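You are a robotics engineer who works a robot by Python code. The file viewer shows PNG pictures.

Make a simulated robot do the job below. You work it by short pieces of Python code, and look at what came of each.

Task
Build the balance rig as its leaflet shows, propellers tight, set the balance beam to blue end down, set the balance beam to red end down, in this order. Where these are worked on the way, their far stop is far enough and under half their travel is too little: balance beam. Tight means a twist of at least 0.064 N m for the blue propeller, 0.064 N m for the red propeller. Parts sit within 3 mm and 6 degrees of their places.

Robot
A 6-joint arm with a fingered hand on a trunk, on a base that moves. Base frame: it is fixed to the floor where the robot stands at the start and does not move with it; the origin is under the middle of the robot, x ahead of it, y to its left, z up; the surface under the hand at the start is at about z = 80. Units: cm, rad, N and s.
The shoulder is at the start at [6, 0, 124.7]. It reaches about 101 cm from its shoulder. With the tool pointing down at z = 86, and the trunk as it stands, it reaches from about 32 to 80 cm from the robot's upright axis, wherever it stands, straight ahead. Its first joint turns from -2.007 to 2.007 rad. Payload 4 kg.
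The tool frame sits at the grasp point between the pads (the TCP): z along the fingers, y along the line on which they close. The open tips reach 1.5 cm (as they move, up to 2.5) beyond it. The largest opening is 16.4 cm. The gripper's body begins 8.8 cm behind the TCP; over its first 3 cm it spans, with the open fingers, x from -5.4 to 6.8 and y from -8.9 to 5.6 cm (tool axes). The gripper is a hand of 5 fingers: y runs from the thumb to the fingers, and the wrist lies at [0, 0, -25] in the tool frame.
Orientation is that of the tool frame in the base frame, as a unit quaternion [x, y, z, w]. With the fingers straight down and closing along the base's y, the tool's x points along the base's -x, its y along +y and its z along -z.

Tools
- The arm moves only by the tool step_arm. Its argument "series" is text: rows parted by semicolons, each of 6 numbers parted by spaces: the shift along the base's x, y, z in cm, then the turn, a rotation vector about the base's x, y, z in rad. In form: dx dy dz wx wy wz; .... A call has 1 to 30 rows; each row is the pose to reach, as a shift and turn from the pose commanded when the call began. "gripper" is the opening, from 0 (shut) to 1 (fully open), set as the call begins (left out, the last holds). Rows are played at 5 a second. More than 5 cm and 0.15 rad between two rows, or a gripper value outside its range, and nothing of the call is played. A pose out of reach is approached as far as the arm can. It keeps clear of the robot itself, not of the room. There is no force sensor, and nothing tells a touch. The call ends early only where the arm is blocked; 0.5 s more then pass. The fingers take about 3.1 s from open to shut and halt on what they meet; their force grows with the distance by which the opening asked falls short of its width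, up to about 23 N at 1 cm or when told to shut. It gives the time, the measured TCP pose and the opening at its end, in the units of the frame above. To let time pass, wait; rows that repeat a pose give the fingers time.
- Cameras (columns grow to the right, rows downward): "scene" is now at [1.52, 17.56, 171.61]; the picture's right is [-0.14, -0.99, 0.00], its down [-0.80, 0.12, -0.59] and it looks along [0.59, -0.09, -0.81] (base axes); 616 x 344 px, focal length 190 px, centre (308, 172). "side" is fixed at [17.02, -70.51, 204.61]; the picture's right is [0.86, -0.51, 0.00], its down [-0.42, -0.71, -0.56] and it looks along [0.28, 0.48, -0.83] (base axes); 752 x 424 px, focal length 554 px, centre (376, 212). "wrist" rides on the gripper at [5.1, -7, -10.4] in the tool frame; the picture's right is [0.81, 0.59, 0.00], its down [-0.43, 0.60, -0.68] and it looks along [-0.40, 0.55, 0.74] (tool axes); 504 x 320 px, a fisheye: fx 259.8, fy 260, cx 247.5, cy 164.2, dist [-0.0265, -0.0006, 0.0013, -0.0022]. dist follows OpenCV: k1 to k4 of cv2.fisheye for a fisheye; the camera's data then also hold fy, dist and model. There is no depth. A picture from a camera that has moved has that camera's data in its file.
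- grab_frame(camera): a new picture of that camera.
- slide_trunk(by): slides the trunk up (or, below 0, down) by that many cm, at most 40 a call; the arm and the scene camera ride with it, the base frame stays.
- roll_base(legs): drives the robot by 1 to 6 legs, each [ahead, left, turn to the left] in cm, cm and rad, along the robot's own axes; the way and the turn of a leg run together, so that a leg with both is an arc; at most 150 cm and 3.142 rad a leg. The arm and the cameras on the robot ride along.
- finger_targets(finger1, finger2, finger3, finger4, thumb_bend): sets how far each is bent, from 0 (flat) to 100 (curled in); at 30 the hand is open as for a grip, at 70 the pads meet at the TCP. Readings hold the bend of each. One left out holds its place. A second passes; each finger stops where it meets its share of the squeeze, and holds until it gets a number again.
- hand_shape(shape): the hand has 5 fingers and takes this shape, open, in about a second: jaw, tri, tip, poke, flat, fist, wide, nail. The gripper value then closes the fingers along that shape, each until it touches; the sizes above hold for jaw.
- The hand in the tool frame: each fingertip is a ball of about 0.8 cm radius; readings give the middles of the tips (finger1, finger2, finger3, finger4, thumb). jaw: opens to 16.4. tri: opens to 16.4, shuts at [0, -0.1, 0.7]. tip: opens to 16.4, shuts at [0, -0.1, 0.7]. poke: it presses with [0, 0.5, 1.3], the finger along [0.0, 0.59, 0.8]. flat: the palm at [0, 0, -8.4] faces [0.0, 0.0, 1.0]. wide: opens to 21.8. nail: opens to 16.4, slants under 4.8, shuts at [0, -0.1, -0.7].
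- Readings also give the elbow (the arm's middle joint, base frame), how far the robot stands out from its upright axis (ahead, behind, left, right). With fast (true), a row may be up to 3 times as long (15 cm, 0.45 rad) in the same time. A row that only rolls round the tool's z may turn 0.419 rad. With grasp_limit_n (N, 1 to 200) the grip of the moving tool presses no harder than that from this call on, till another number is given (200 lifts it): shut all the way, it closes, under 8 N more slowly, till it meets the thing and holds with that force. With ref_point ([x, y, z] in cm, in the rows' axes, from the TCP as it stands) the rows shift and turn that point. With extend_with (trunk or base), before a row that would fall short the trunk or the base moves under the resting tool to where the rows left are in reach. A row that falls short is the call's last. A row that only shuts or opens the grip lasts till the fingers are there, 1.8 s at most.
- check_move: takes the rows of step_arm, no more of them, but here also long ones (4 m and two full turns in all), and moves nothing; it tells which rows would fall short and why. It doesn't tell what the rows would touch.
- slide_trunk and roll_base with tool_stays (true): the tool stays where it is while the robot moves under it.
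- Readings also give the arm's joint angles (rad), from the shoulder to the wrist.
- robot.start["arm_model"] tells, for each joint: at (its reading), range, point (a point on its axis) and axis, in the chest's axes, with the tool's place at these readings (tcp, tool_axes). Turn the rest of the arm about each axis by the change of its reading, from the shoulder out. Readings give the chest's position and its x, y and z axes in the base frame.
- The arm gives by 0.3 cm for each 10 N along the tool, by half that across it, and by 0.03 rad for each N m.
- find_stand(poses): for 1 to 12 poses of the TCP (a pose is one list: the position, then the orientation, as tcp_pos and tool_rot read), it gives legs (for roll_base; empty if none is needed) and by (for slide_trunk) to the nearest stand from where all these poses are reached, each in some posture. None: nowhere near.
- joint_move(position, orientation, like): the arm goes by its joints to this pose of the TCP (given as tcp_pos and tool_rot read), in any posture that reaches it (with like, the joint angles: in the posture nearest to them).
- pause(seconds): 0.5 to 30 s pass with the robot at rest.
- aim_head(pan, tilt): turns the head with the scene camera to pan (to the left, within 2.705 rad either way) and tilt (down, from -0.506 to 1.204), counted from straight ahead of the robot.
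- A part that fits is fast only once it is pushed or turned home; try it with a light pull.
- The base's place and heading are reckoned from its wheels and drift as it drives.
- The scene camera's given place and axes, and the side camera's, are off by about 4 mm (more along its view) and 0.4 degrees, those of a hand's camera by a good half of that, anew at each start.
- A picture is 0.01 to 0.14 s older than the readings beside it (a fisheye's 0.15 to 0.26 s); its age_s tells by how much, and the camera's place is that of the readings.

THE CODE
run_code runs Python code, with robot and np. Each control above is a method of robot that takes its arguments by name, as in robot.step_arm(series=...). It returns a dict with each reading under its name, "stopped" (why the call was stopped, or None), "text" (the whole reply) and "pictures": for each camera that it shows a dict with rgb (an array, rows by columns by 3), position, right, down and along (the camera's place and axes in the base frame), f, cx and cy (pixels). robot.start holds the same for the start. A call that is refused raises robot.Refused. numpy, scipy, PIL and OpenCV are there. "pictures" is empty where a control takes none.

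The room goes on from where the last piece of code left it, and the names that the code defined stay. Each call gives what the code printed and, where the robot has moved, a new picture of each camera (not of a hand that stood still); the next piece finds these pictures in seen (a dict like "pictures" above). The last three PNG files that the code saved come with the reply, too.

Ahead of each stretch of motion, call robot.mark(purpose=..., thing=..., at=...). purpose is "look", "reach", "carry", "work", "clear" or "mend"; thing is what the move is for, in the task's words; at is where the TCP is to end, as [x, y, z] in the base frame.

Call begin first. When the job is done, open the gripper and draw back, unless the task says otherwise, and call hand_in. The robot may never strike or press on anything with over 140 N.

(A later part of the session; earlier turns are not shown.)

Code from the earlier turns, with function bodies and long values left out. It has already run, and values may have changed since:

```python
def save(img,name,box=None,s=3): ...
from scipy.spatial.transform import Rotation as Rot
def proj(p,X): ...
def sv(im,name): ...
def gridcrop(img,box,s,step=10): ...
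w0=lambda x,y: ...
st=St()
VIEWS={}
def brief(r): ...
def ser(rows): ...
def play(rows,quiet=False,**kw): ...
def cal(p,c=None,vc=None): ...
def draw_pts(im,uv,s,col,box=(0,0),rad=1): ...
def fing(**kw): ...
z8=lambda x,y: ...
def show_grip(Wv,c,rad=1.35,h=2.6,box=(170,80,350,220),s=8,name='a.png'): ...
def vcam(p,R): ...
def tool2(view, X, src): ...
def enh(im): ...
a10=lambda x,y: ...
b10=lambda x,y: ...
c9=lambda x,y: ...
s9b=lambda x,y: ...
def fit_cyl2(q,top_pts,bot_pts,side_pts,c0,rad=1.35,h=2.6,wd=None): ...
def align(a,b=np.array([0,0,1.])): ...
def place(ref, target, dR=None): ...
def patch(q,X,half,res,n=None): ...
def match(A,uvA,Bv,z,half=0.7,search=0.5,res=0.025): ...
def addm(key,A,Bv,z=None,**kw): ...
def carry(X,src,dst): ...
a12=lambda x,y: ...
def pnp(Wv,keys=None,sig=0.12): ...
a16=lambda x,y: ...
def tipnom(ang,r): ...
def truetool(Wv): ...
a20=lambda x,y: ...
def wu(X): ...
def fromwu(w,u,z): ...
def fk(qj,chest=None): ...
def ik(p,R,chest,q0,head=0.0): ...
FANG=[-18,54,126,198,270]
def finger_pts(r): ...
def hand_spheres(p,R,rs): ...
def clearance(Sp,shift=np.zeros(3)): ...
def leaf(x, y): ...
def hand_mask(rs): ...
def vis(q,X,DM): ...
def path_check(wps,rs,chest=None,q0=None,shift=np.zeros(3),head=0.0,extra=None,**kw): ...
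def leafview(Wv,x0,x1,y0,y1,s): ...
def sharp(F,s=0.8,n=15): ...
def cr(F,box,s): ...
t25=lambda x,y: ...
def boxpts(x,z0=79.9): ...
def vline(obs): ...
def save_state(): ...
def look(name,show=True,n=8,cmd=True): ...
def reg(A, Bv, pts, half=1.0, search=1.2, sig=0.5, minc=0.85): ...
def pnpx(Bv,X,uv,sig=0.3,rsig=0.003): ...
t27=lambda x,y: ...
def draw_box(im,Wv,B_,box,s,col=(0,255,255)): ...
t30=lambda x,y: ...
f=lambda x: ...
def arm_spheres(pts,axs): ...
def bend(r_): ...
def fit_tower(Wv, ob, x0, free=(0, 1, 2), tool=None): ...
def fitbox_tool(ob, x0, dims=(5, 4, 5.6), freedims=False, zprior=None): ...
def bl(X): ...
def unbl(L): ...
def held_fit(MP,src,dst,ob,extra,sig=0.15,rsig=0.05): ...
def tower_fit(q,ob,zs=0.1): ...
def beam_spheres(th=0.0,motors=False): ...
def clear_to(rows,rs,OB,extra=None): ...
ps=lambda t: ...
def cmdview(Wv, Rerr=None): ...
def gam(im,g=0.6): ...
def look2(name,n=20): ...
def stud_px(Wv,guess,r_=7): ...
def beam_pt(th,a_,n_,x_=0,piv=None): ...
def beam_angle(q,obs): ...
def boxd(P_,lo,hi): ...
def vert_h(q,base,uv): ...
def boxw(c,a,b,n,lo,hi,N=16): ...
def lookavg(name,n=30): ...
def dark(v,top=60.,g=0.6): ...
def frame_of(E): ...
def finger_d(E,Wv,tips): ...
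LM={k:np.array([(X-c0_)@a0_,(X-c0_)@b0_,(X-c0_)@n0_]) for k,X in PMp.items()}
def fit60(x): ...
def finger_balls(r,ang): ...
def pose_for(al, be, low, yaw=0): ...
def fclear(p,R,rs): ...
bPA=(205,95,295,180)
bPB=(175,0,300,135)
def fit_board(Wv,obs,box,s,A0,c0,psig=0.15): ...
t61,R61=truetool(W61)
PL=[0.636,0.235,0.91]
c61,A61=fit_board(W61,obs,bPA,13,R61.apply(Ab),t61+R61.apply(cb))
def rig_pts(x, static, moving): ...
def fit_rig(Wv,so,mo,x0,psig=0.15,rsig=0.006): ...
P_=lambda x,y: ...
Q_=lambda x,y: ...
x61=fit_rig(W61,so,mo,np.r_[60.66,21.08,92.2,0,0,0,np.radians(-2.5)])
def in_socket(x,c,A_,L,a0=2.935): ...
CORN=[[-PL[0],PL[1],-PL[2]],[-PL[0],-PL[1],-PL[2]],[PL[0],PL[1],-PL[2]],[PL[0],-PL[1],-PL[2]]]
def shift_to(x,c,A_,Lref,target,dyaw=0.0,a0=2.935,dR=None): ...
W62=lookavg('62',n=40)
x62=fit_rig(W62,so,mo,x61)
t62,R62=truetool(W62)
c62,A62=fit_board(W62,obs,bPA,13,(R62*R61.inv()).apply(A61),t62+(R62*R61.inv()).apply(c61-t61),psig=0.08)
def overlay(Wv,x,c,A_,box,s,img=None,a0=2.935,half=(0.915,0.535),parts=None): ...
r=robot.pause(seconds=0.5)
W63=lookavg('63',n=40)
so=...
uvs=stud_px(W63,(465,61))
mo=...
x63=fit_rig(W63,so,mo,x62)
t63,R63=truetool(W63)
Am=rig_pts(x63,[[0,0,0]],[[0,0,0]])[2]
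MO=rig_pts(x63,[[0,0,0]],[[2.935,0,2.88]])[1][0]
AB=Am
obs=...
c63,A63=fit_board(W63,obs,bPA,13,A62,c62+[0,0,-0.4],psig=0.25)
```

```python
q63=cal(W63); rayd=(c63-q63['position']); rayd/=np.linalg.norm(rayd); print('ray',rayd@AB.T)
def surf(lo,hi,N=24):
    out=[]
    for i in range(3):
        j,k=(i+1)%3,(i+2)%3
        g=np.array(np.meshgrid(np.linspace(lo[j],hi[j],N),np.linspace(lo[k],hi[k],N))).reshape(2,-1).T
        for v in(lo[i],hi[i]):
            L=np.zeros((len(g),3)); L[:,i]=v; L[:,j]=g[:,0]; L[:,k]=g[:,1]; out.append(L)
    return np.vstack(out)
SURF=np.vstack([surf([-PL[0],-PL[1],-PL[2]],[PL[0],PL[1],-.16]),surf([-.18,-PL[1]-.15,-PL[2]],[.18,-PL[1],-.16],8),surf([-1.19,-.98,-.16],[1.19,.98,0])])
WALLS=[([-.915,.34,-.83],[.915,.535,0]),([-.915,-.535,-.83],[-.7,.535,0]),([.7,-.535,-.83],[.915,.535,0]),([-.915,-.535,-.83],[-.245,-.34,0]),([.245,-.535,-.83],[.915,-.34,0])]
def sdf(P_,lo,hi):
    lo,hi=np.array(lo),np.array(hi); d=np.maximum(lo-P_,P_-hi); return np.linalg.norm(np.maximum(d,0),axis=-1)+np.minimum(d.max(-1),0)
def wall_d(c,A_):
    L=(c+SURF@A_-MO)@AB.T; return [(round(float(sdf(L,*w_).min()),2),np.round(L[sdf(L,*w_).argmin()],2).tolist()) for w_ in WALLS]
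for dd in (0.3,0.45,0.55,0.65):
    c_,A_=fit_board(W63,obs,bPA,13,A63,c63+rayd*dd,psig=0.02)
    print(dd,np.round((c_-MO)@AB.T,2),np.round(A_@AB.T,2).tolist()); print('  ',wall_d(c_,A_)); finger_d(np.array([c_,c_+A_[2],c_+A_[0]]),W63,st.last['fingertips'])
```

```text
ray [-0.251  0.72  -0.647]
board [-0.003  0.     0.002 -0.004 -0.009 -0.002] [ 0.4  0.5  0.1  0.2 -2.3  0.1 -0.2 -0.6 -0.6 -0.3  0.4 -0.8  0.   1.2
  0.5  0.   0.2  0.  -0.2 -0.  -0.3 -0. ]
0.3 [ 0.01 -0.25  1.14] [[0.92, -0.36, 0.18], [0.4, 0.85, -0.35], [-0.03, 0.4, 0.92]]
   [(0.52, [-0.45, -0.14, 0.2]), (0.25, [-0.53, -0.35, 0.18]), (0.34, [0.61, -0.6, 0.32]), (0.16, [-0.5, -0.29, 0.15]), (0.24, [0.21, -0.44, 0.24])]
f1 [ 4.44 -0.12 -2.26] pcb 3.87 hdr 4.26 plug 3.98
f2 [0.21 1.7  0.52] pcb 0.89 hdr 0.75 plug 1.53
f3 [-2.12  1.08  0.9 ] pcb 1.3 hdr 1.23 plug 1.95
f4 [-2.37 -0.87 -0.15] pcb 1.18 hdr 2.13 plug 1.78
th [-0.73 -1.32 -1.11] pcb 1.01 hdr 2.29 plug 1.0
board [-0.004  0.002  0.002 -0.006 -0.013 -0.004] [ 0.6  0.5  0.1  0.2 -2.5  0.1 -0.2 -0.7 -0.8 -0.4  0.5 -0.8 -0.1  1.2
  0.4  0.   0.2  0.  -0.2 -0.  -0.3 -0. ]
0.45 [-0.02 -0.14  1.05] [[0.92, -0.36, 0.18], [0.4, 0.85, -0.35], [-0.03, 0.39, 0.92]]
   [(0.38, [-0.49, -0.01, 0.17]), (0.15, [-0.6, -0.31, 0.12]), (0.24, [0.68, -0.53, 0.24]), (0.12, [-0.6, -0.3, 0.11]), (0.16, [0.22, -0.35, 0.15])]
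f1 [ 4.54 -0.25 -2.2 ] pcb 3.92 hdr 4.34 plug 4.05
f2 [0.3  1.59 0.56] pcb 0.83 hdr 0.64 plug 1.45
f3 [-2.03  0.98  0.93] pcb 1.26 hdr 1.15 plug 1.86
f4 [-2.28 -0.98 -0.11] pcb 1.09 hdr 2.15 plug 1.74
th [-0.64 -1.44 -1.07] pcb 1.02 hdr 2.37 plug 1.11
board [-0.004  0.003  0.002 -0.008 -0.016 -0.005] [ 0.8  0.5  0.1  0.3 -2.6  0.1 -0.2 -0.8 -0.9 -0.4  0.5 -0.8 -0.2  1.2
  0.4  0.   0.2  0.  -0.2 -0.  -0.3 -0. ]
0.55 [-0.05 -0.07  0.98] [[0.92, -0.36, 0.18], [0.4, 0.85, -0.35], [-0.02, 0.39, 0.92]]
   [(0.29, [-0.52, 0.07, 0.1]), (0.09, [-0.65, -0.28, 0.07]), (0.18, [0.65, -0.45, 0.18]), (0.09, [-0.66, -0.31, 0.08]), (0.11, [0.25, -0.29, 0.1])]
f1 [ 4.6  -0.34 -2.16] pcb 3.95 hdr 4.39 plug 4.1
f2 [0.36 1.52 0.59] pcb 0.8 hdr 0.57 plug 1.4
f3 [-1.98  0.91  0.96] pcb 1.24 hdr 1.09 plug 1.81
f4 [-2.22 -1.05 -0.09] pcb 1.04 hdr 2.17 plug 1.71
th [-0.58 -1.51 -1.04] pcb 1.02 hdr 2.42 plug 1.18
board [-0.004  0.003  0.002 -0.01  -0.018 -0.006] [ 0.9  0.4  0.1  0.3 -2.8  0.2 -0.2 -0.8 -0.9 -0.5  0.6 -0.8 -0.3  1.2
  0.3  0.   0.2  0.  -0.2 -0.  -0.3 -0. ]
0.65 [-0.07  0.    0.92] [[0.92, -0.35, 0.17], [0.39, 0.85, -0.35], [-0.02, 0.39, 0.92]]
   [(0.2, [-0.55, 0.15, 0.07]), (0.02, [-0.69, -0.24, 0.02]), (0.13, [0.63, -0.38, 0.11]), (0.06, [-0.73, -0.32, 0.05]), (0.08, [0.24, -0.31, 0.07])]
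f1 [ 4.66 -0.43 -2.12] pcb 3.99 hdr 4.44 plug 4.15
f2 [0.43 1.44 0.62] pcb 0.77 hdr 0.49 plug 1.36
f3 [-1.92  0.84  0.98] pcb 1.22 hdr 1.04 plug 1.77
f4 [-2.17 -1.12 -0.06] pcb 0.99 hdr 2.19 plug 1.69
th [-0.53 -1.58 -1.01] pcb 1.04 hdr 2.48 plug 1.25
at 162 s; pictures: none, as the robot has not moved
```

```python
cB,AB_=fit_board(W63,obs,bPA,13,A63,c63+rayd*0.38,psig=0.02)
MOc=MO-rayd*0.25
tips=np.array(st.last['fingertips']); f2t=np.array([1.2,1.68,0.64]); f2w=t63+R63.apply(f2t); print('f2 in board',(f2w-cB)@AB_.T)
def ring_pose(c,A_,ang,f2_in_board,f2t):
    ca,sa=np.cos(np.radians(ang)),np.sin(np.radians(ang)); a,b,n=A_
    R=Rot.from_matrix(np.array([ca*a+sa*b,-sa*a+ca*b,-n]).T); return c+np.array(f2_in_board)@A_-R.apply(f2t),R
def bclear(p,R,rs,c,A_):
    out=[]
    for r_,ang in zip(rs,FANG):
        Bs=finger_balls(r_,ang); L=(p+R.apply(Bs[:,:3])-c)@A_.T
        out.append(min((boxd(L,[-1.19,-.98,-.16],[1.19,.98,0])-Bs[:,3]).min(),(boxd(L,[-.92,.68,0],[.92,.95,.67])-Bs[:,3]).min()))
    return np.round(out,2)
f2b=(f2w-cB)@AB_.T
for ang in (30,36):
    pF,RF2=ring_pose(cB,AB_,ang,[f2b[0]-0.08,f2b[1]-0.03,0.28],f2t); w=(RF2*R63.inv()).as_rotvec(); print(ang,'rot in board frame',np.degrees(w@AB_.T))
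    slip=np.cross(w,-0.85*AB_[1])+((pF+RF2.apply(f2t))-f2w); print(' slip',slip@AB_.T, 'ring centre',(pF+RF2.apply([0,0,0.66])-cB)@AB_.T)
MO_keep=MO; MO=MOc
rowsR=[]
for t in np.linspace(0,1,9):
    R=Rot.from_rotvec(w*t)*R63; p=f2w+t*((pF+RF2.apply(f2t))-f2w)-R.apply(f2t); rowsR.append((p,R))
    print(round(t,2),fclear(p,R,[5.7,2.07,2.9,2.5,2.4]),bclear(p,R,[5.7,2.07,2.9,2.5,2.4],cB,AB_))
cmdrows=[(p-(t63-st.p),R*R63.inv()*st.R) for p,R in rowsR[1:]]
path_check([cmdrows[-1]],[5.7,2,2.9,2.5,2.4])
```

```text
board [-0.004  0.001  0.002 -0.005 -0.011 -0.003] [ 0.5  0.5  0.1  0.2 -2.4  0.1 -0.2 -0.7 -0.7 -0.4  0.4 -0.8 -0.   1.2
  0.4  0.   0.2  0.  -0.2 -0.  -0.3 -0. ]
f2 in board [0.222 1.628 0.499]
30 rot in board frame [ 26.545  23.826 -19.048]
 slip [ 0.203 -0.03   0.175] ring centre [-0.058 -0.456  0.26 ]
36 rot in board frame [ 25.347  25.267 -24.851]
 slip [ 0.289 -0.03   0.157] ring centre [ 0.158 -0.466  0.26 ]
0.0 ['bar:1.32', 'sock:0.41', 'deck:1.38', 'long:0.03', 'deck:0.20'] [ 3.08 -0.18  1.09  0.94  0.84]
0.12 ['bar:1.39', 'sock:0.38', 'deck:1.21', 'long:0.14', 'deck:0.46'] [ 3.14 -0.17  1.04  0.81  0.83]
0.25 ['bar:1.47', 'sock:0.36', 'deck:1.06', 'long:0.27', 'deck:0.73'] [ 3.2  -0.17  1.    0.7   0.81]
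0.38 ['bar:1.56', 'sock:0.33', 'deck:0.92', 'long:0.45', 'deck:1.01'] [ 3.26 -0.18  0.95  0.62  0.78]
0.5 ['bar:1.66', 'sock:0.31', 'deck:0.80', 'long:0.66', 'deck:1.28'] [ 3.33 -0.18  0.87  0.57  0.75]
0.62 ['bar:1.78', 'sock:0.28', 'deck:0.71', 'long:0.90', 'deck:1.55'] [ 3.4  -0.18  0.8   0.55  0.71]
0.75 ['bar:1.91', 'sock:0.26', 'deck:0.64', 'long:1.15', 'deck:1.81'] [ 3.46 -0.19  0.73  0.57  0.67]
0.88 ['bar:2.06', 'sock:0.24', 'deck:0.58', 'long:1.41', 'sock:2.03'] [ 3.52 -0.19  0.66  0.61  0.64]
1.0 ['bar:2.22', 'sock:0.21', 'deck:0.53', 'sock:1.62', 'sock:2.18'] [ 3.56 -0.2   0.58  0.69  0.65]
7 rows; ik ok False hand {'wall': 27.0, 'table': 13.3, 'quad': 10.8, 'rig': 35.3} arm {'wall': 25.2, 'table': 35.5, 'quad': 14.6, 'rig': 39.9} 
  q end [-0.63   1.128  0.     0.965  0.044  1.481  0.665] qmin [-0.752  0.806  0.     0.965 -0.386  0.814  0.577] qmax [-0.63   1.128  0.     1.555  0.044  1.481  0.665]
at 162 s; pictures: none, as the robot has not moved
```

```python
pv=MOc+np.array([0,-0.34,0])@AB
Rup=Rot.from_rotvec(AB[0]*np.radians(-9)); 
if (Rup.apply(AB_[2])@AB[1])>(AB_[2]@AB[1]): Rup=Rup.inv()
cB2=pv+Rup.apply(cB-pv); AB2=Rup.apply(AB_); print(np.round(AB2@AB.T,2),(cB2-MOc)@AB.T)
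pF,RF2=ring_pose(cB2,AB2,32,[f2b[0]-0.06,f2b[1],0.28],f2t); w=(RF2*R63.inv()).as_rotvec(); print(np.degrees(np.linalg.norm(w)),'ring centre',(pF+RF2.apply([0,0,0.66])-cB2)@AB2.T)
rsO=[3.2,2.07,2.8,2.3,2.2]; rowsR=[]
for t in np.linspace(0,1,9):
    R=Rot.from_rotvec(w*t)*R63; p=f2w+t*((pF+RF2.apply(f2t))-f2w)-R.apply(f2t); rowsR.append((p,R))
    Rt_=Rot.from_rotvec(Rup.as_rotvec()*t)
    print(round(t,2),fclear(p,R,rsO),bclear(p,R,rsO,pv+Rt_.apply(cB-pv),Rt_.apply(AB_)))
cmdrows=[(p-(t63-st.p),R*R63.inv()*st.R) for p,R in rowsR[1:]]
path_check([cmdrows[-1]],rsO)
print(robot.check_move(series=ser(cmdrows))['text'])
```

```text
[[ 0.92 -0.38  0.12]
 [ 0.4   0.89 -0.22]
 [-0.03  0.25  0.97]] [-0.069 -0.16   0.972]
34.33304516670055 ring centre [ 0.034 -0.432  0.26 ]
0.0 ['deck:0.13', 'sock:0.41', 'deck:1.33', 'long:0.13', 'deck:0.23'] [ 0.71 -0.18  0.99  0.76  0.65]
0.12 ['deck:0.33', 'sock:0.39', 'deck:1.21', 'long:0.23', 'deck:0.41'] [ 0.69 -0.16  0.95  0.64  0.63]
0.25 ['deck:0.54', 'sock:0.38', 'deck:1.11', 'long:0.33', 'deck:0.61'] [ 0.71 -0.16  0.92  0.53  0.61]
0.38 ['deck:0.76', 'sock:0.37', 'deck:1.02', 'long:0.46', 'deck:0.82'] [ 0.74 -0.16  0.87  0.45  0.58]
0.5 ['deck:0.97', 'sock:0.36', 'deck:0.94', 'long:0.62', 'deck:1.04'] [ 0.8  -0.16  0.79  0.39  0.55]
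0.62 ['deck:1.18', 'sock:0.35', 'deck:0.88', 'long:0.80', 'deck:1.25'] [ 0.87 -0.16  0.73  0.35  0.53]
0.75 ['deck:1.39', 'sock:0.34', 'deck:0.83', 'long:1.01', 'deck:1.47'] [ 0.95 -0.16  0.67  0.34  0.51]
0.88 ['sock:1.57', 'sock:0.33', 'deck:0.79', 'long:1.22', 'deck:1.69'] [ 1.04 -0.17  0.61  0.37  0.5 ]
1.0 ['sock:1.72', 'sock:0.32', 'deck:0.76', 'sock:1.40', 'deck:1.90'] [ 1.12 -0.17  0.55  0.42  0.49]
6 rows; ik ok True hand {'wall': 30.4, 'table': 14.0, 'quad': 11.8, 'rig': 36.0} arm {'wall': 29.1, 'table': 35.9, 'quad': 18.4, 'rig': 42.7} 
  q end [-0.655  0.99   0.     1.192 -0.017  1.25   0.626] qmin [-0.751  0.801  0.     1.192 -0.388  0.803  0.585] qmax [-0.655  0.99   0.     1.563 -0.017  1.25   0.626]
every row is in reach
fingertips at the last pose, as now bent (base frame): [[51.2, 41.9, 95.7], [54.8, 37.8, 95.6], [54.8, 35.5, 96.1], [52.7, 34.9, 96.6], [51.7, 36.6, 96.6]]
at 162 s; pictures: scene, wrist, side
```

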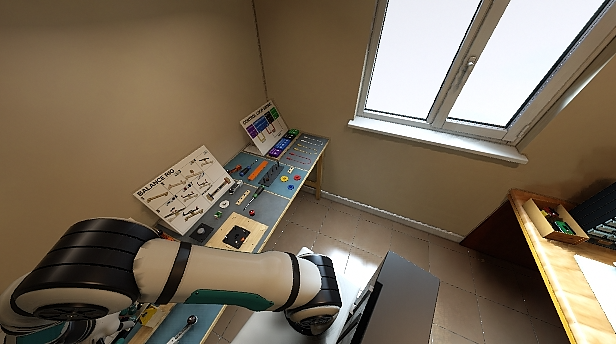

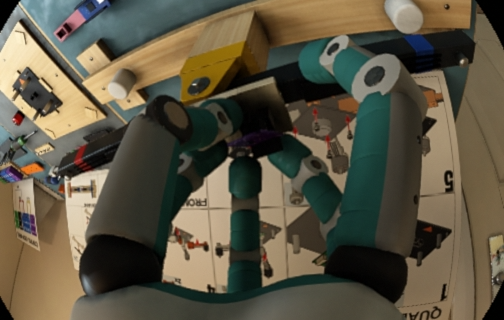

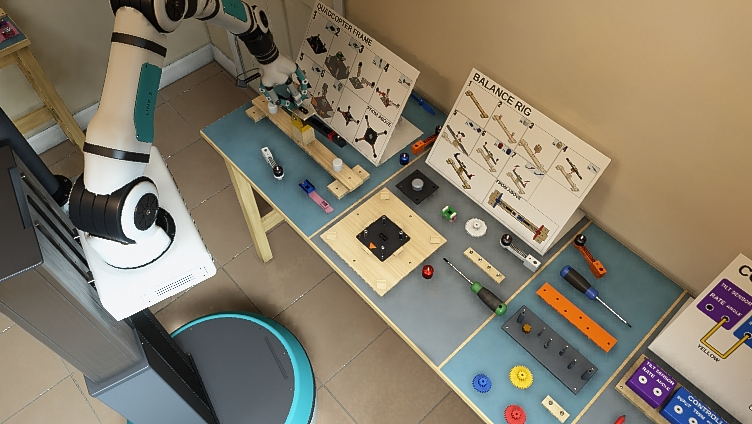

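```python
r=fing(finger3=round(bend(2.8),1),finger4=round(bend(2.2),1),thumb_bend=round(bend(2.2),1))
def swing(t):
    R=Rot.from_rotvec(w*t)*R63; p=f2w+t*((pF+RF2.apply(f2t))-f2w)-R.apply(f2t); return p-OFF63,R*R63.inv()*RC63
OFF63=t63-st.p; RC63=st.R
r=play([swing(t) for t in (0.04,0.11,0.2,0.3,0.39,0.46,0.5,0.5,0.5)])
W64=lookavg('64',n=30)
sv(gridcrop(dark(W64,70),bPA,13,5),'a.png'); save(W64['rgb'],'w.png',None,3)
```

```text
t 163.0 tcp [53.73, 36.24, 96.3] rot [0.517, 0.842, -0.01, 0.152] open 3.95 stopped None
  err [-0.534  0.106  0.054] rot err(mrad) [2.054 1.7   9.439] joints [-0.766, 0.77, 0.0, 1.625, -0.454, 0.74, 0.634]
  bend [46.0, 64.0, 60.0, 63.0, 63.0] tips [[5.4, -1.69, 0.65], [1.23, 1.71, 0.6], [-1.61, 2.29, 0.65], [-2.08, -0.75, 0.71], [-0.02, -2.22, 0.69]]
t 165.3 tcp [53.52, 36.34, 96.55] rot [0.607, 0.788, -0.078, 0.068] open 3.95 stopped None
  err [-0.447 -0.041  0.036] rot err(mrad) [3.911 5.071 9.623] joints [-0.716, 0.859, 0.0, 1.426, -0.197, 0.991, 0.578]
  bend [46.0, 64.0, 60.0, 63.0, 63.0] tips [[5.4, -1.69, 0.65], [1.23, 1.71, 0.6], [-1.61, 2.29, 0.65], [-2.08, -0.75, 0.71], [-0.02, -2.22, 0.69]]
camtool err [-0.46  -0.069  0.198] [ 3.809  3.504 10.212]
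at 165 s; pictures: scene, wrist, side, a.png, w.png
```

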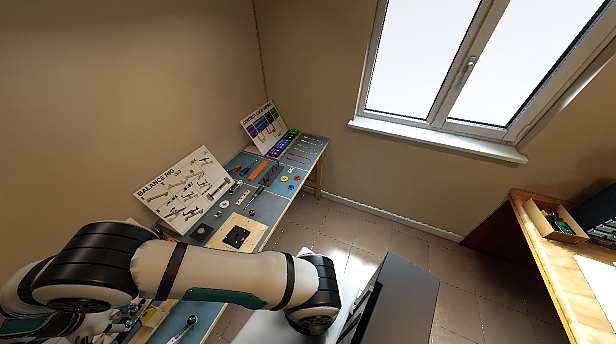

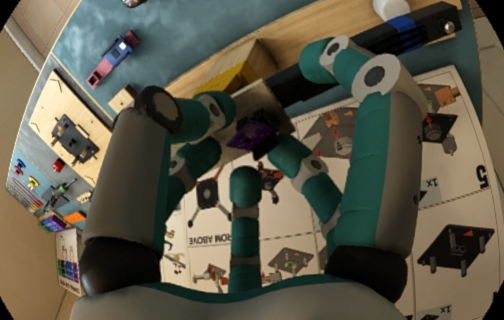

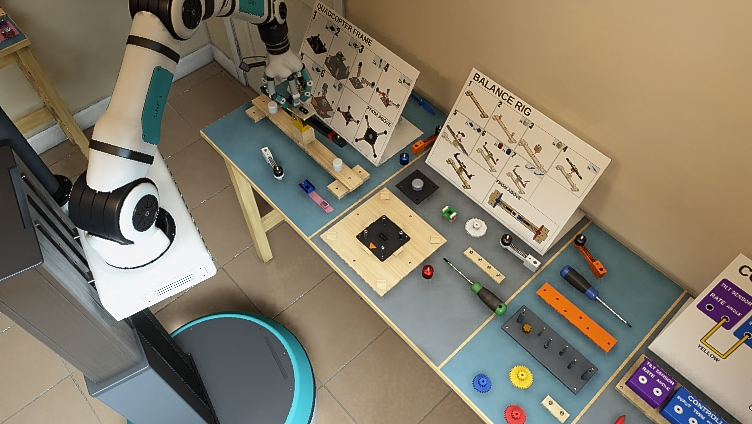

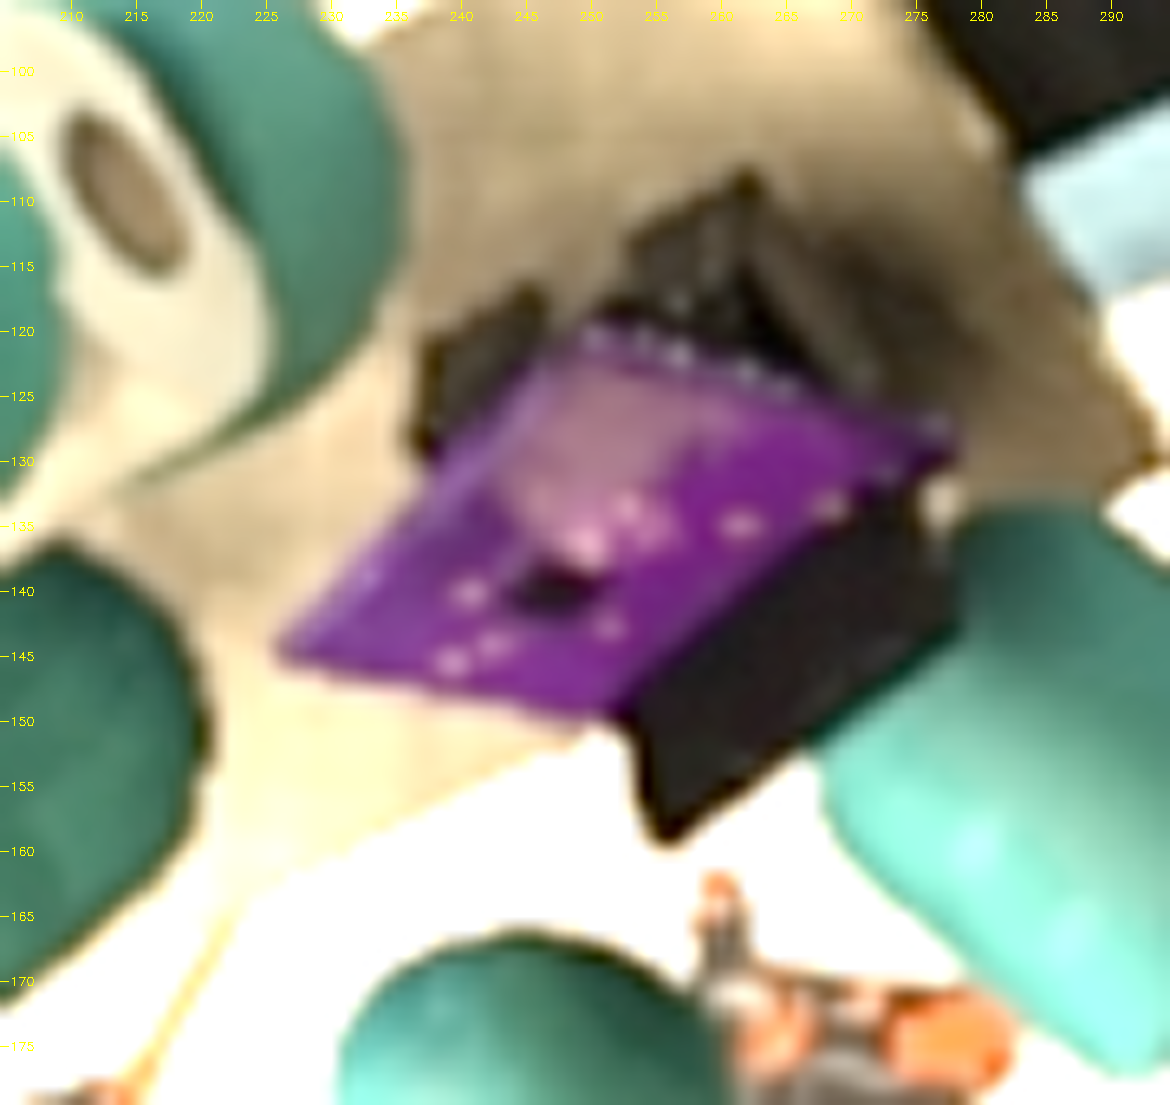

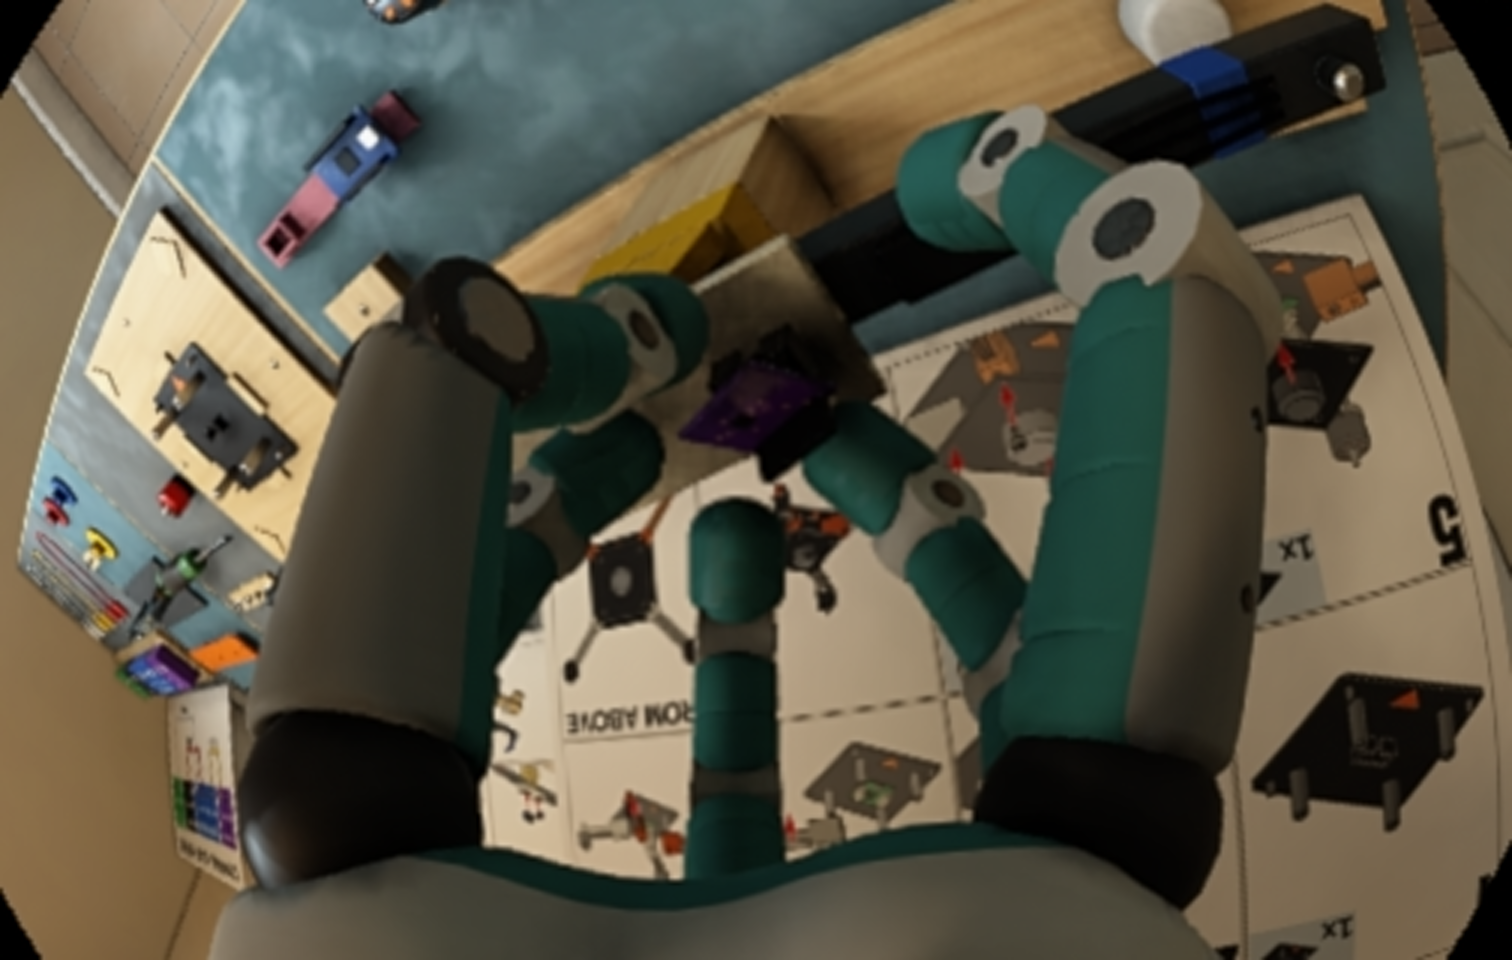

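```python
bPC=(195,25,305,140); sv(gridcrop(gam(W64['rgb'],0.55),bPC,10,5),'b.png')
so=[([2.5,-2,-9.8],w0(771,116),0.7),([2.5,-2,-4.2],w0(738,181),0.7),([2.5,2,-9.8],w0(838,205),0.2)]
mo=[([4.7,-2.05,1.65],w0(788,233),0.5),([4.7,2.05,2.05],w0(888,392),0.5),([3.85,-.535,2.05],Q_(748,168),1),([2.02,-.535,2.05],Q_(418,348),1),([2.02,-.535,2.88],Q_(408,452),0.7),([3.19,-.535,2.05],Q_(628,242),0.7),([2.69,-.535,2.05],Q_(535,285),0.7),([17,0,1.45],w0(1348,82),0.5)]
x64=fit_rig(W64,so,mo,x63,psig=0.1)
t64,R64=truetool(W64); q64=cal(W64)
Am=rig_pts(x64,[[0,0,0]],[[0,0,0]])[2]; MO=rig_pts(x64,[[0,0,0]],[[2.935,0,2.88]])[1][0]; AB=Am
obs=[(LM['fr'],(268,657),1),(LM['hdrb'],(622,705),1),(LM['hdrb2'],(905,478),0.7),(LM['hdrt'],(672,850),0.5),(LM['chip'],(555,592),1),(LM['bl'],(965,445),0.7),(LM['d3'],(740,525),1),(LM['d9'],(830,508),1),(LM['d4'],(610,627),1),(LM['d5'],(470,593),1),(LM['d7'],(453,662),1),(LM['d8'],(492,645),1),(LM['fl'],(583,332),0.5)]
c64,A64=fit_board(W64,obs,bPA,13,AB_,cB,psig=0.3)
rayd=(c64-q64['position']); rayd/=np.linalg.norm(rayd); print('ray',rayd@AB.T)
for dd in (0,0.15,0.3,0.45):
    c_,A_=fit_board(W64,obs,bPA,13,A64,c64+rayd*dd,psig=0.01)
    print(dd,np.round((c_-MO)@AB.T,2),np.round(A_@AB.T,2).tolist()); print('  ',wall_d(c_,A_)); finger_d(np.array([c_,c_+A_[2],c_+A_[0]]),W64,st.last['fingertips'])
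```

```text
rig [60.597 21.028 92.312  0.    -0.     0.005] -9.4 [ 0.1 -0.6 -0.5  0.6 -0.1  0.4 -0.4  0.3  0.1  1.2  0.4  0.2  0.  -0.1
 -0.3 -0.3  0.1 -0.4  0.2 -0.1 -0.1  0.1]
board [-0.259  0.035  0.079 -0.008 -0.028  0.   ] [-0.5  0.3 -0.   0.1 -1.2  0.2  0.9 -0.1 -0.1 -0.6 -0.4  1.3 -0.   0.4
  0.1 -0.3  0.7 -0.4  0.1 -1.1 -0.1 -0.   0.2  0.3  0.3  0.2]
ray [-0.349  0.484 -0.802]
board [-0.  0.  0. -0. -0.  0.] [-0.5  0.3 -0.   0.1 -1.2  0.2  0.9 -0.1 -0.1 -0.6 -0.4  1.3 -0.   0.4
  0.1 -0.3  0.7 -0.4  0.1 -1.1 -0.1 -0.   0.2  0.3  0.3  0.2]
0 [ 0.08 -0.23  1.2 ] [[0.92, -0.36, 0.16], [0.39, 0.86, -0.34], [-0.02, 0.38, 0.93]]
   [(0.51, [-0.4, -0.14, 0.18]), (0.33, [-0.48, -0.32, 0.25]), (0.37, [0.62, -0.54, 0.36]), (0.24, [-0.45, -0.25, 0.22]), (0.29, [0.21, -0.38, 0.28])]
f1 [ 5.05  0.31 -0.99] pcb 3.95 hdr 4.26 plug 4.38
f2 [0.1  1.77 0.51] pcb 0.95 hdr 0.82 plug 1.59
f3 [-2.74  1.26  0.86] pcb 1.79 hdr 1.85 plug 2.49
f4 [-2.2  -1.57 -0.21] pcb 1.18 hdr 2.6 plug 1.98
th [ 0.18 -2.12 -0.83] pcb 1.33 hdr 2.93 plug 1.79
board [-0.     0.     0.    -0.006 -0.008 -0.002] [-0.3  0.2 -0.1  0.1 -1.3  0.2  0.8 -0.1 -0.  -0.7 -0.5  1.3 -0.1  0.4
 -0.1 -0.3  0.6 -0.4  0.2 -1.2  0.  -0.   0.2  0.3  0.4  0.1]
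0.15 [ 0.03 -0.16  1.08] [[0.92, -0.36, 0.15], [0.39, 0.86, -0.34], [-0.01, 0.37, 0.93]]
   [(0.4, [-0.46, -0.03, 0.15]), (0.21, [-0.56, -0.29, 0.15]), (0.25, [0.66, -0.5, 0.25]), (0.16, [-0.55, -0.28, 0.15]), (0.18, [0.2, -0.32, 0.17])]
f1 [ 5.15  0.2  -0.87] pcb 4.03 hdr 4.35 plug 4.48
f2 [0.19 1.69 0.59] pcb 0.93 hdr 0.74 plug 1.56
f3 [-2.64  1.2   0.92] pcb 1.73 hdr 1.76 plug 2.41
f4 [-2.12 -1.65 -0.13] pcb 1.14 hdr 2.62 plug 1.96
th [ 0.27 -2.21 -0.74] pcb 1.36 hdr 2.98 plug 1.88
board [-0.001 -0.     0.001 -0.013 -0.016 -0.004] [-0.   0.2 -0.2  0.2 -1.5  0.2  0.8 -0.2  0.  -0.7 -0.7  1.4 -0.2  0.4
 -0.3 -0.3  0.6 -0.3  0.3 -1.2  0.1 -0.   0.3  0.2  0.4  0.1]
0.3 [-0.03 -0.09  0.96] [[0.92, -0.35, 0.14], [0.38, 0.86, -0.34], [-0.0, 0.36, 0.93]]
   [(0.29, [-0.52, 0.07, 0.1]), (0.08, [-0.65, -0.27, 0.06]), (0.14, [0.65, -0.44, 0.13]), (0.08, [-0.66, -0.31, 0.07]), (0.08, [0.3, -0.3, 0.07])]
f1 [ 5.25  0.09 -0.74] pcb 4.1 hdr 4.44 plug 4.58
f2 [0.29 1.61 0.68] pcb 0.92 hdr 0.66 plug 1.53
f3 [-2.55  1.13  0.98] pcb 1.69 hdr 1.67 plug 2.34
f4 [-2.04 -1.71 -0.06] pcb 1.12 hdr 2.64 plug 1.95
th [ 0.36 -2.3  -0.65] pcb 1.4 hdr 3.05 plug 1.97
board [-0.001 -0.001  0.001 -0.021 -0.023 -0.006] [ 0.2  0.1 -0.3  0.2 -1.6  0.3  0.7 -0.2  0.  -0.7 -1.   1.4 -0.4  0.4
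 -0.5 -0.2  0.5 -0.3  0.4 -1.2  0.1 -0.   0.3  0.2  0.5  0.1]
0.45 [-0.08 -0.01  0.84] [[0.93, -0.35, 0.13], [0.38, 0.86, -0.34], [0.0, 0.36, 0.93]]
   [(0.18, [-0.58, 0.18, 0.08]), (-0.03, [-0.74, -0.27, -0.03]), (0.11, [0.59, -0.36, -0.0]), (-0.0, [-0.65, -0.34, -0.0]), (-0.0, [0.3, -0.35, -0.0])]
f1 [ 5.35 -0.03 -0.61] pcb 4.18 hdr 4.53 plug 4.68
f2 [0.39 1.53 0.76] pcb 0.94 hdr 0.58 plug 1.51
f3 [-2.46  1.07  1.04] pcb 1.65 hdr 1.59 plug 2.28
f4 [-1.96 -1.78  0.01] pcb 1.11 hdr 2.67 plug 1.95
th [ 0.44 -2.38 -0.56] pcb 1.46 hdr 3.11 plug 2.05
at 165 s; pictures: b.png
```

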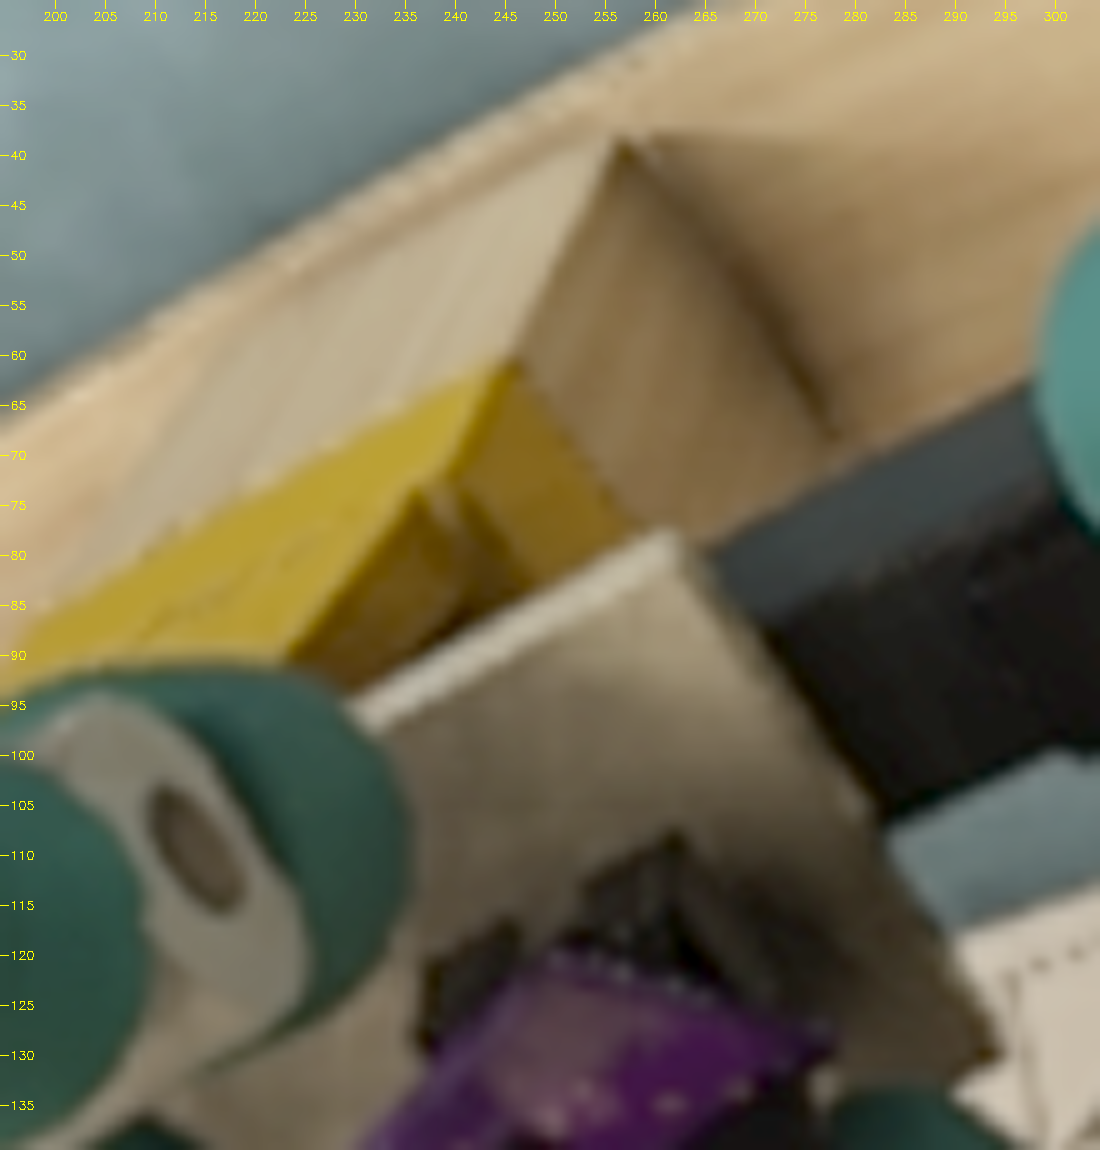

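```python
cB,AB_=fit_board(W64,obs,bPA,13,A64,c64+rayd*0.2,psig=0.01)
f2w=t64+R64.apply(f2t); f2b=(f2w-cB)@AB_.T; print('f2',f2b)
pv=MO+np.array([0,-0.34,0.1])@AB
Rup=Rot.from_rotvec(AB[0]*np.radians(-5))
if (Rup.apply(AB_[2])@AB[1])>(AB_[2]@AB[1]): Rup=Rup.inv()
cB2=pv+Rup.apply(cB-pv); AB2=Rup.apply(AB_)
pF,RF2=ring_pose(cB2,AB2,34,[f2b[0]-0.08,f2b[1],0.25],f2t); w=(RF2*R64.inv()).as_rotvec(); print(np.degrees(np.linalg.norm(w)),'ring centre',(pF+RF2.apply([0,0,0.66])-cB2)@AB2.T)
OFF64=t64-st.p; RC64=st.R
def swing(t,true=False):
    R=Rot.from_rotvec(w*t)*R64; p=f2w+t*((pF+RF2.apply(f2t))-f2w)-R.apply(f2t)
    return (p,R) if true else (p-OFF64,R*R64.inv()*RC64)
rsO=[3.0,2.07,2.8,2.2,2.2]
for t in (0,0.5,1):
    Rt_=Rot.from_rotvec(Rup.as_rotvec()*t); print(fclear(*swing(t,True),rsO),bclear(*swing(t,True),rsO,pv+Rt_.apply(cB-pv),Rt_.apply(AB_)))
path_check([swing(1)],rsO)
r=fing(finger1=round(bend(3.1),1))
r=play([swing(t) for t in (0.06,0.18,0.35,0.53,0.7,0.85,0.95,1,1,1)])
W65=lookavg('65',n=30)
sv(gridcrop(dark(W65,90),bPA,13,5),'a.png'); save(W65['rgb'],'w.png',None,3)
```

```text
board [-0.001  0.     0.001 -0.008 -0.01  -0.002] [-0.2  0.2 -0.1  0.2 -1.4  0.2  0.8 -0.1  0.  -0.7 -0.6  1.3 -0.2  0.4
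 -0.2 -0.3  0.6 -0.4  0.3 -1.2  0.  -0.   0.2  0.3  0.4  0.1]
f2 [0.201 1.639 0.575]
20.307922561941087 ring centre [ 0.066 -0.425  0.23 ]
['sock:1.07', 'sock:0.50', 'deck:1.11', 'long:0.85', 'deck:1.22'] [ 0.55 -0.15  0.88  0.28  0.5 ]
['sock:1.38', 'sock:0.39', 'deck:0.94', 'long:1.27', 'deck:1.64'] [ 0.76 -0.15  0.69  0.23  0.48]
['sock:1.66', 'sock:0.27', 'sock:0.81', 'sock:1.42', 'sock:2.04'] [ 0.92 -0.16  0.54  0.35  0.44]
4 rows; ik ok True hand {'wall': 29.7, 'table': 14.6, 'quad': 11.5, 'rig': 36.0} arm {'wall': 28.3, 'table': 36.4, 'quad': 17.5, 'rig': 42.4} 
  q end [-0.656  1.025  0.     1.138 -0.018  1.31   0.681] qmin [-0.704  0.9    0.     1.138 -0.165  1.058  0.597] qmax [-0.656  1.025  0.     1.357 -0.018  1.31   0.681]
t 166.4 tcp [53.51, 36.35, 96.56] rot [0.607, 0.788, -0.078, 0.068] open 2.05 stopped None
  err [-0.457 -0.031  0.046] rot err(mrad) [3.911 5.071 9.623] joints [-0.716, 0.859, 0.0, 1.426, -0.199, 0.99, 0.578]
  bend [56.0, 64.0, 60.0, 63.0, 63.0] tips [[3.4, -1.07, 0.68], [1.23, 1.71, 0.6], [-1.61, 2.29, 0.65], [-2.08, -0.75, 0.71], [-0.02, -2.22, 0.69]]
t 168.5 tcp [53.29, 36.73, 96.7] rot [0.7, 0.695, -0.165, -0.012] open 1.85 stopped None
  err [-0.431  0.037  0.01 ] rot err(mrad) [1.306 3.658 9.422] joints [-0.66, 1.009, 0.0, 1.162, -0.016, 1.3, 0.677]
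  bend [58.0, 64.0, 60.0, 63.0, 63.0] tips [[3.13, -1.13, 0.75], [1.23, 1.71, 0.6], [-1.61, 2.29, 0.65], [-2.08, -0.75, 0.71], [-0.02, -2.22, 0.69]]
camtool err [-0.447 -0.035  0.196] [1.825 4.03  7.656]
at 169 s; pictures: scene, wrist, side, a.png, w.png
```

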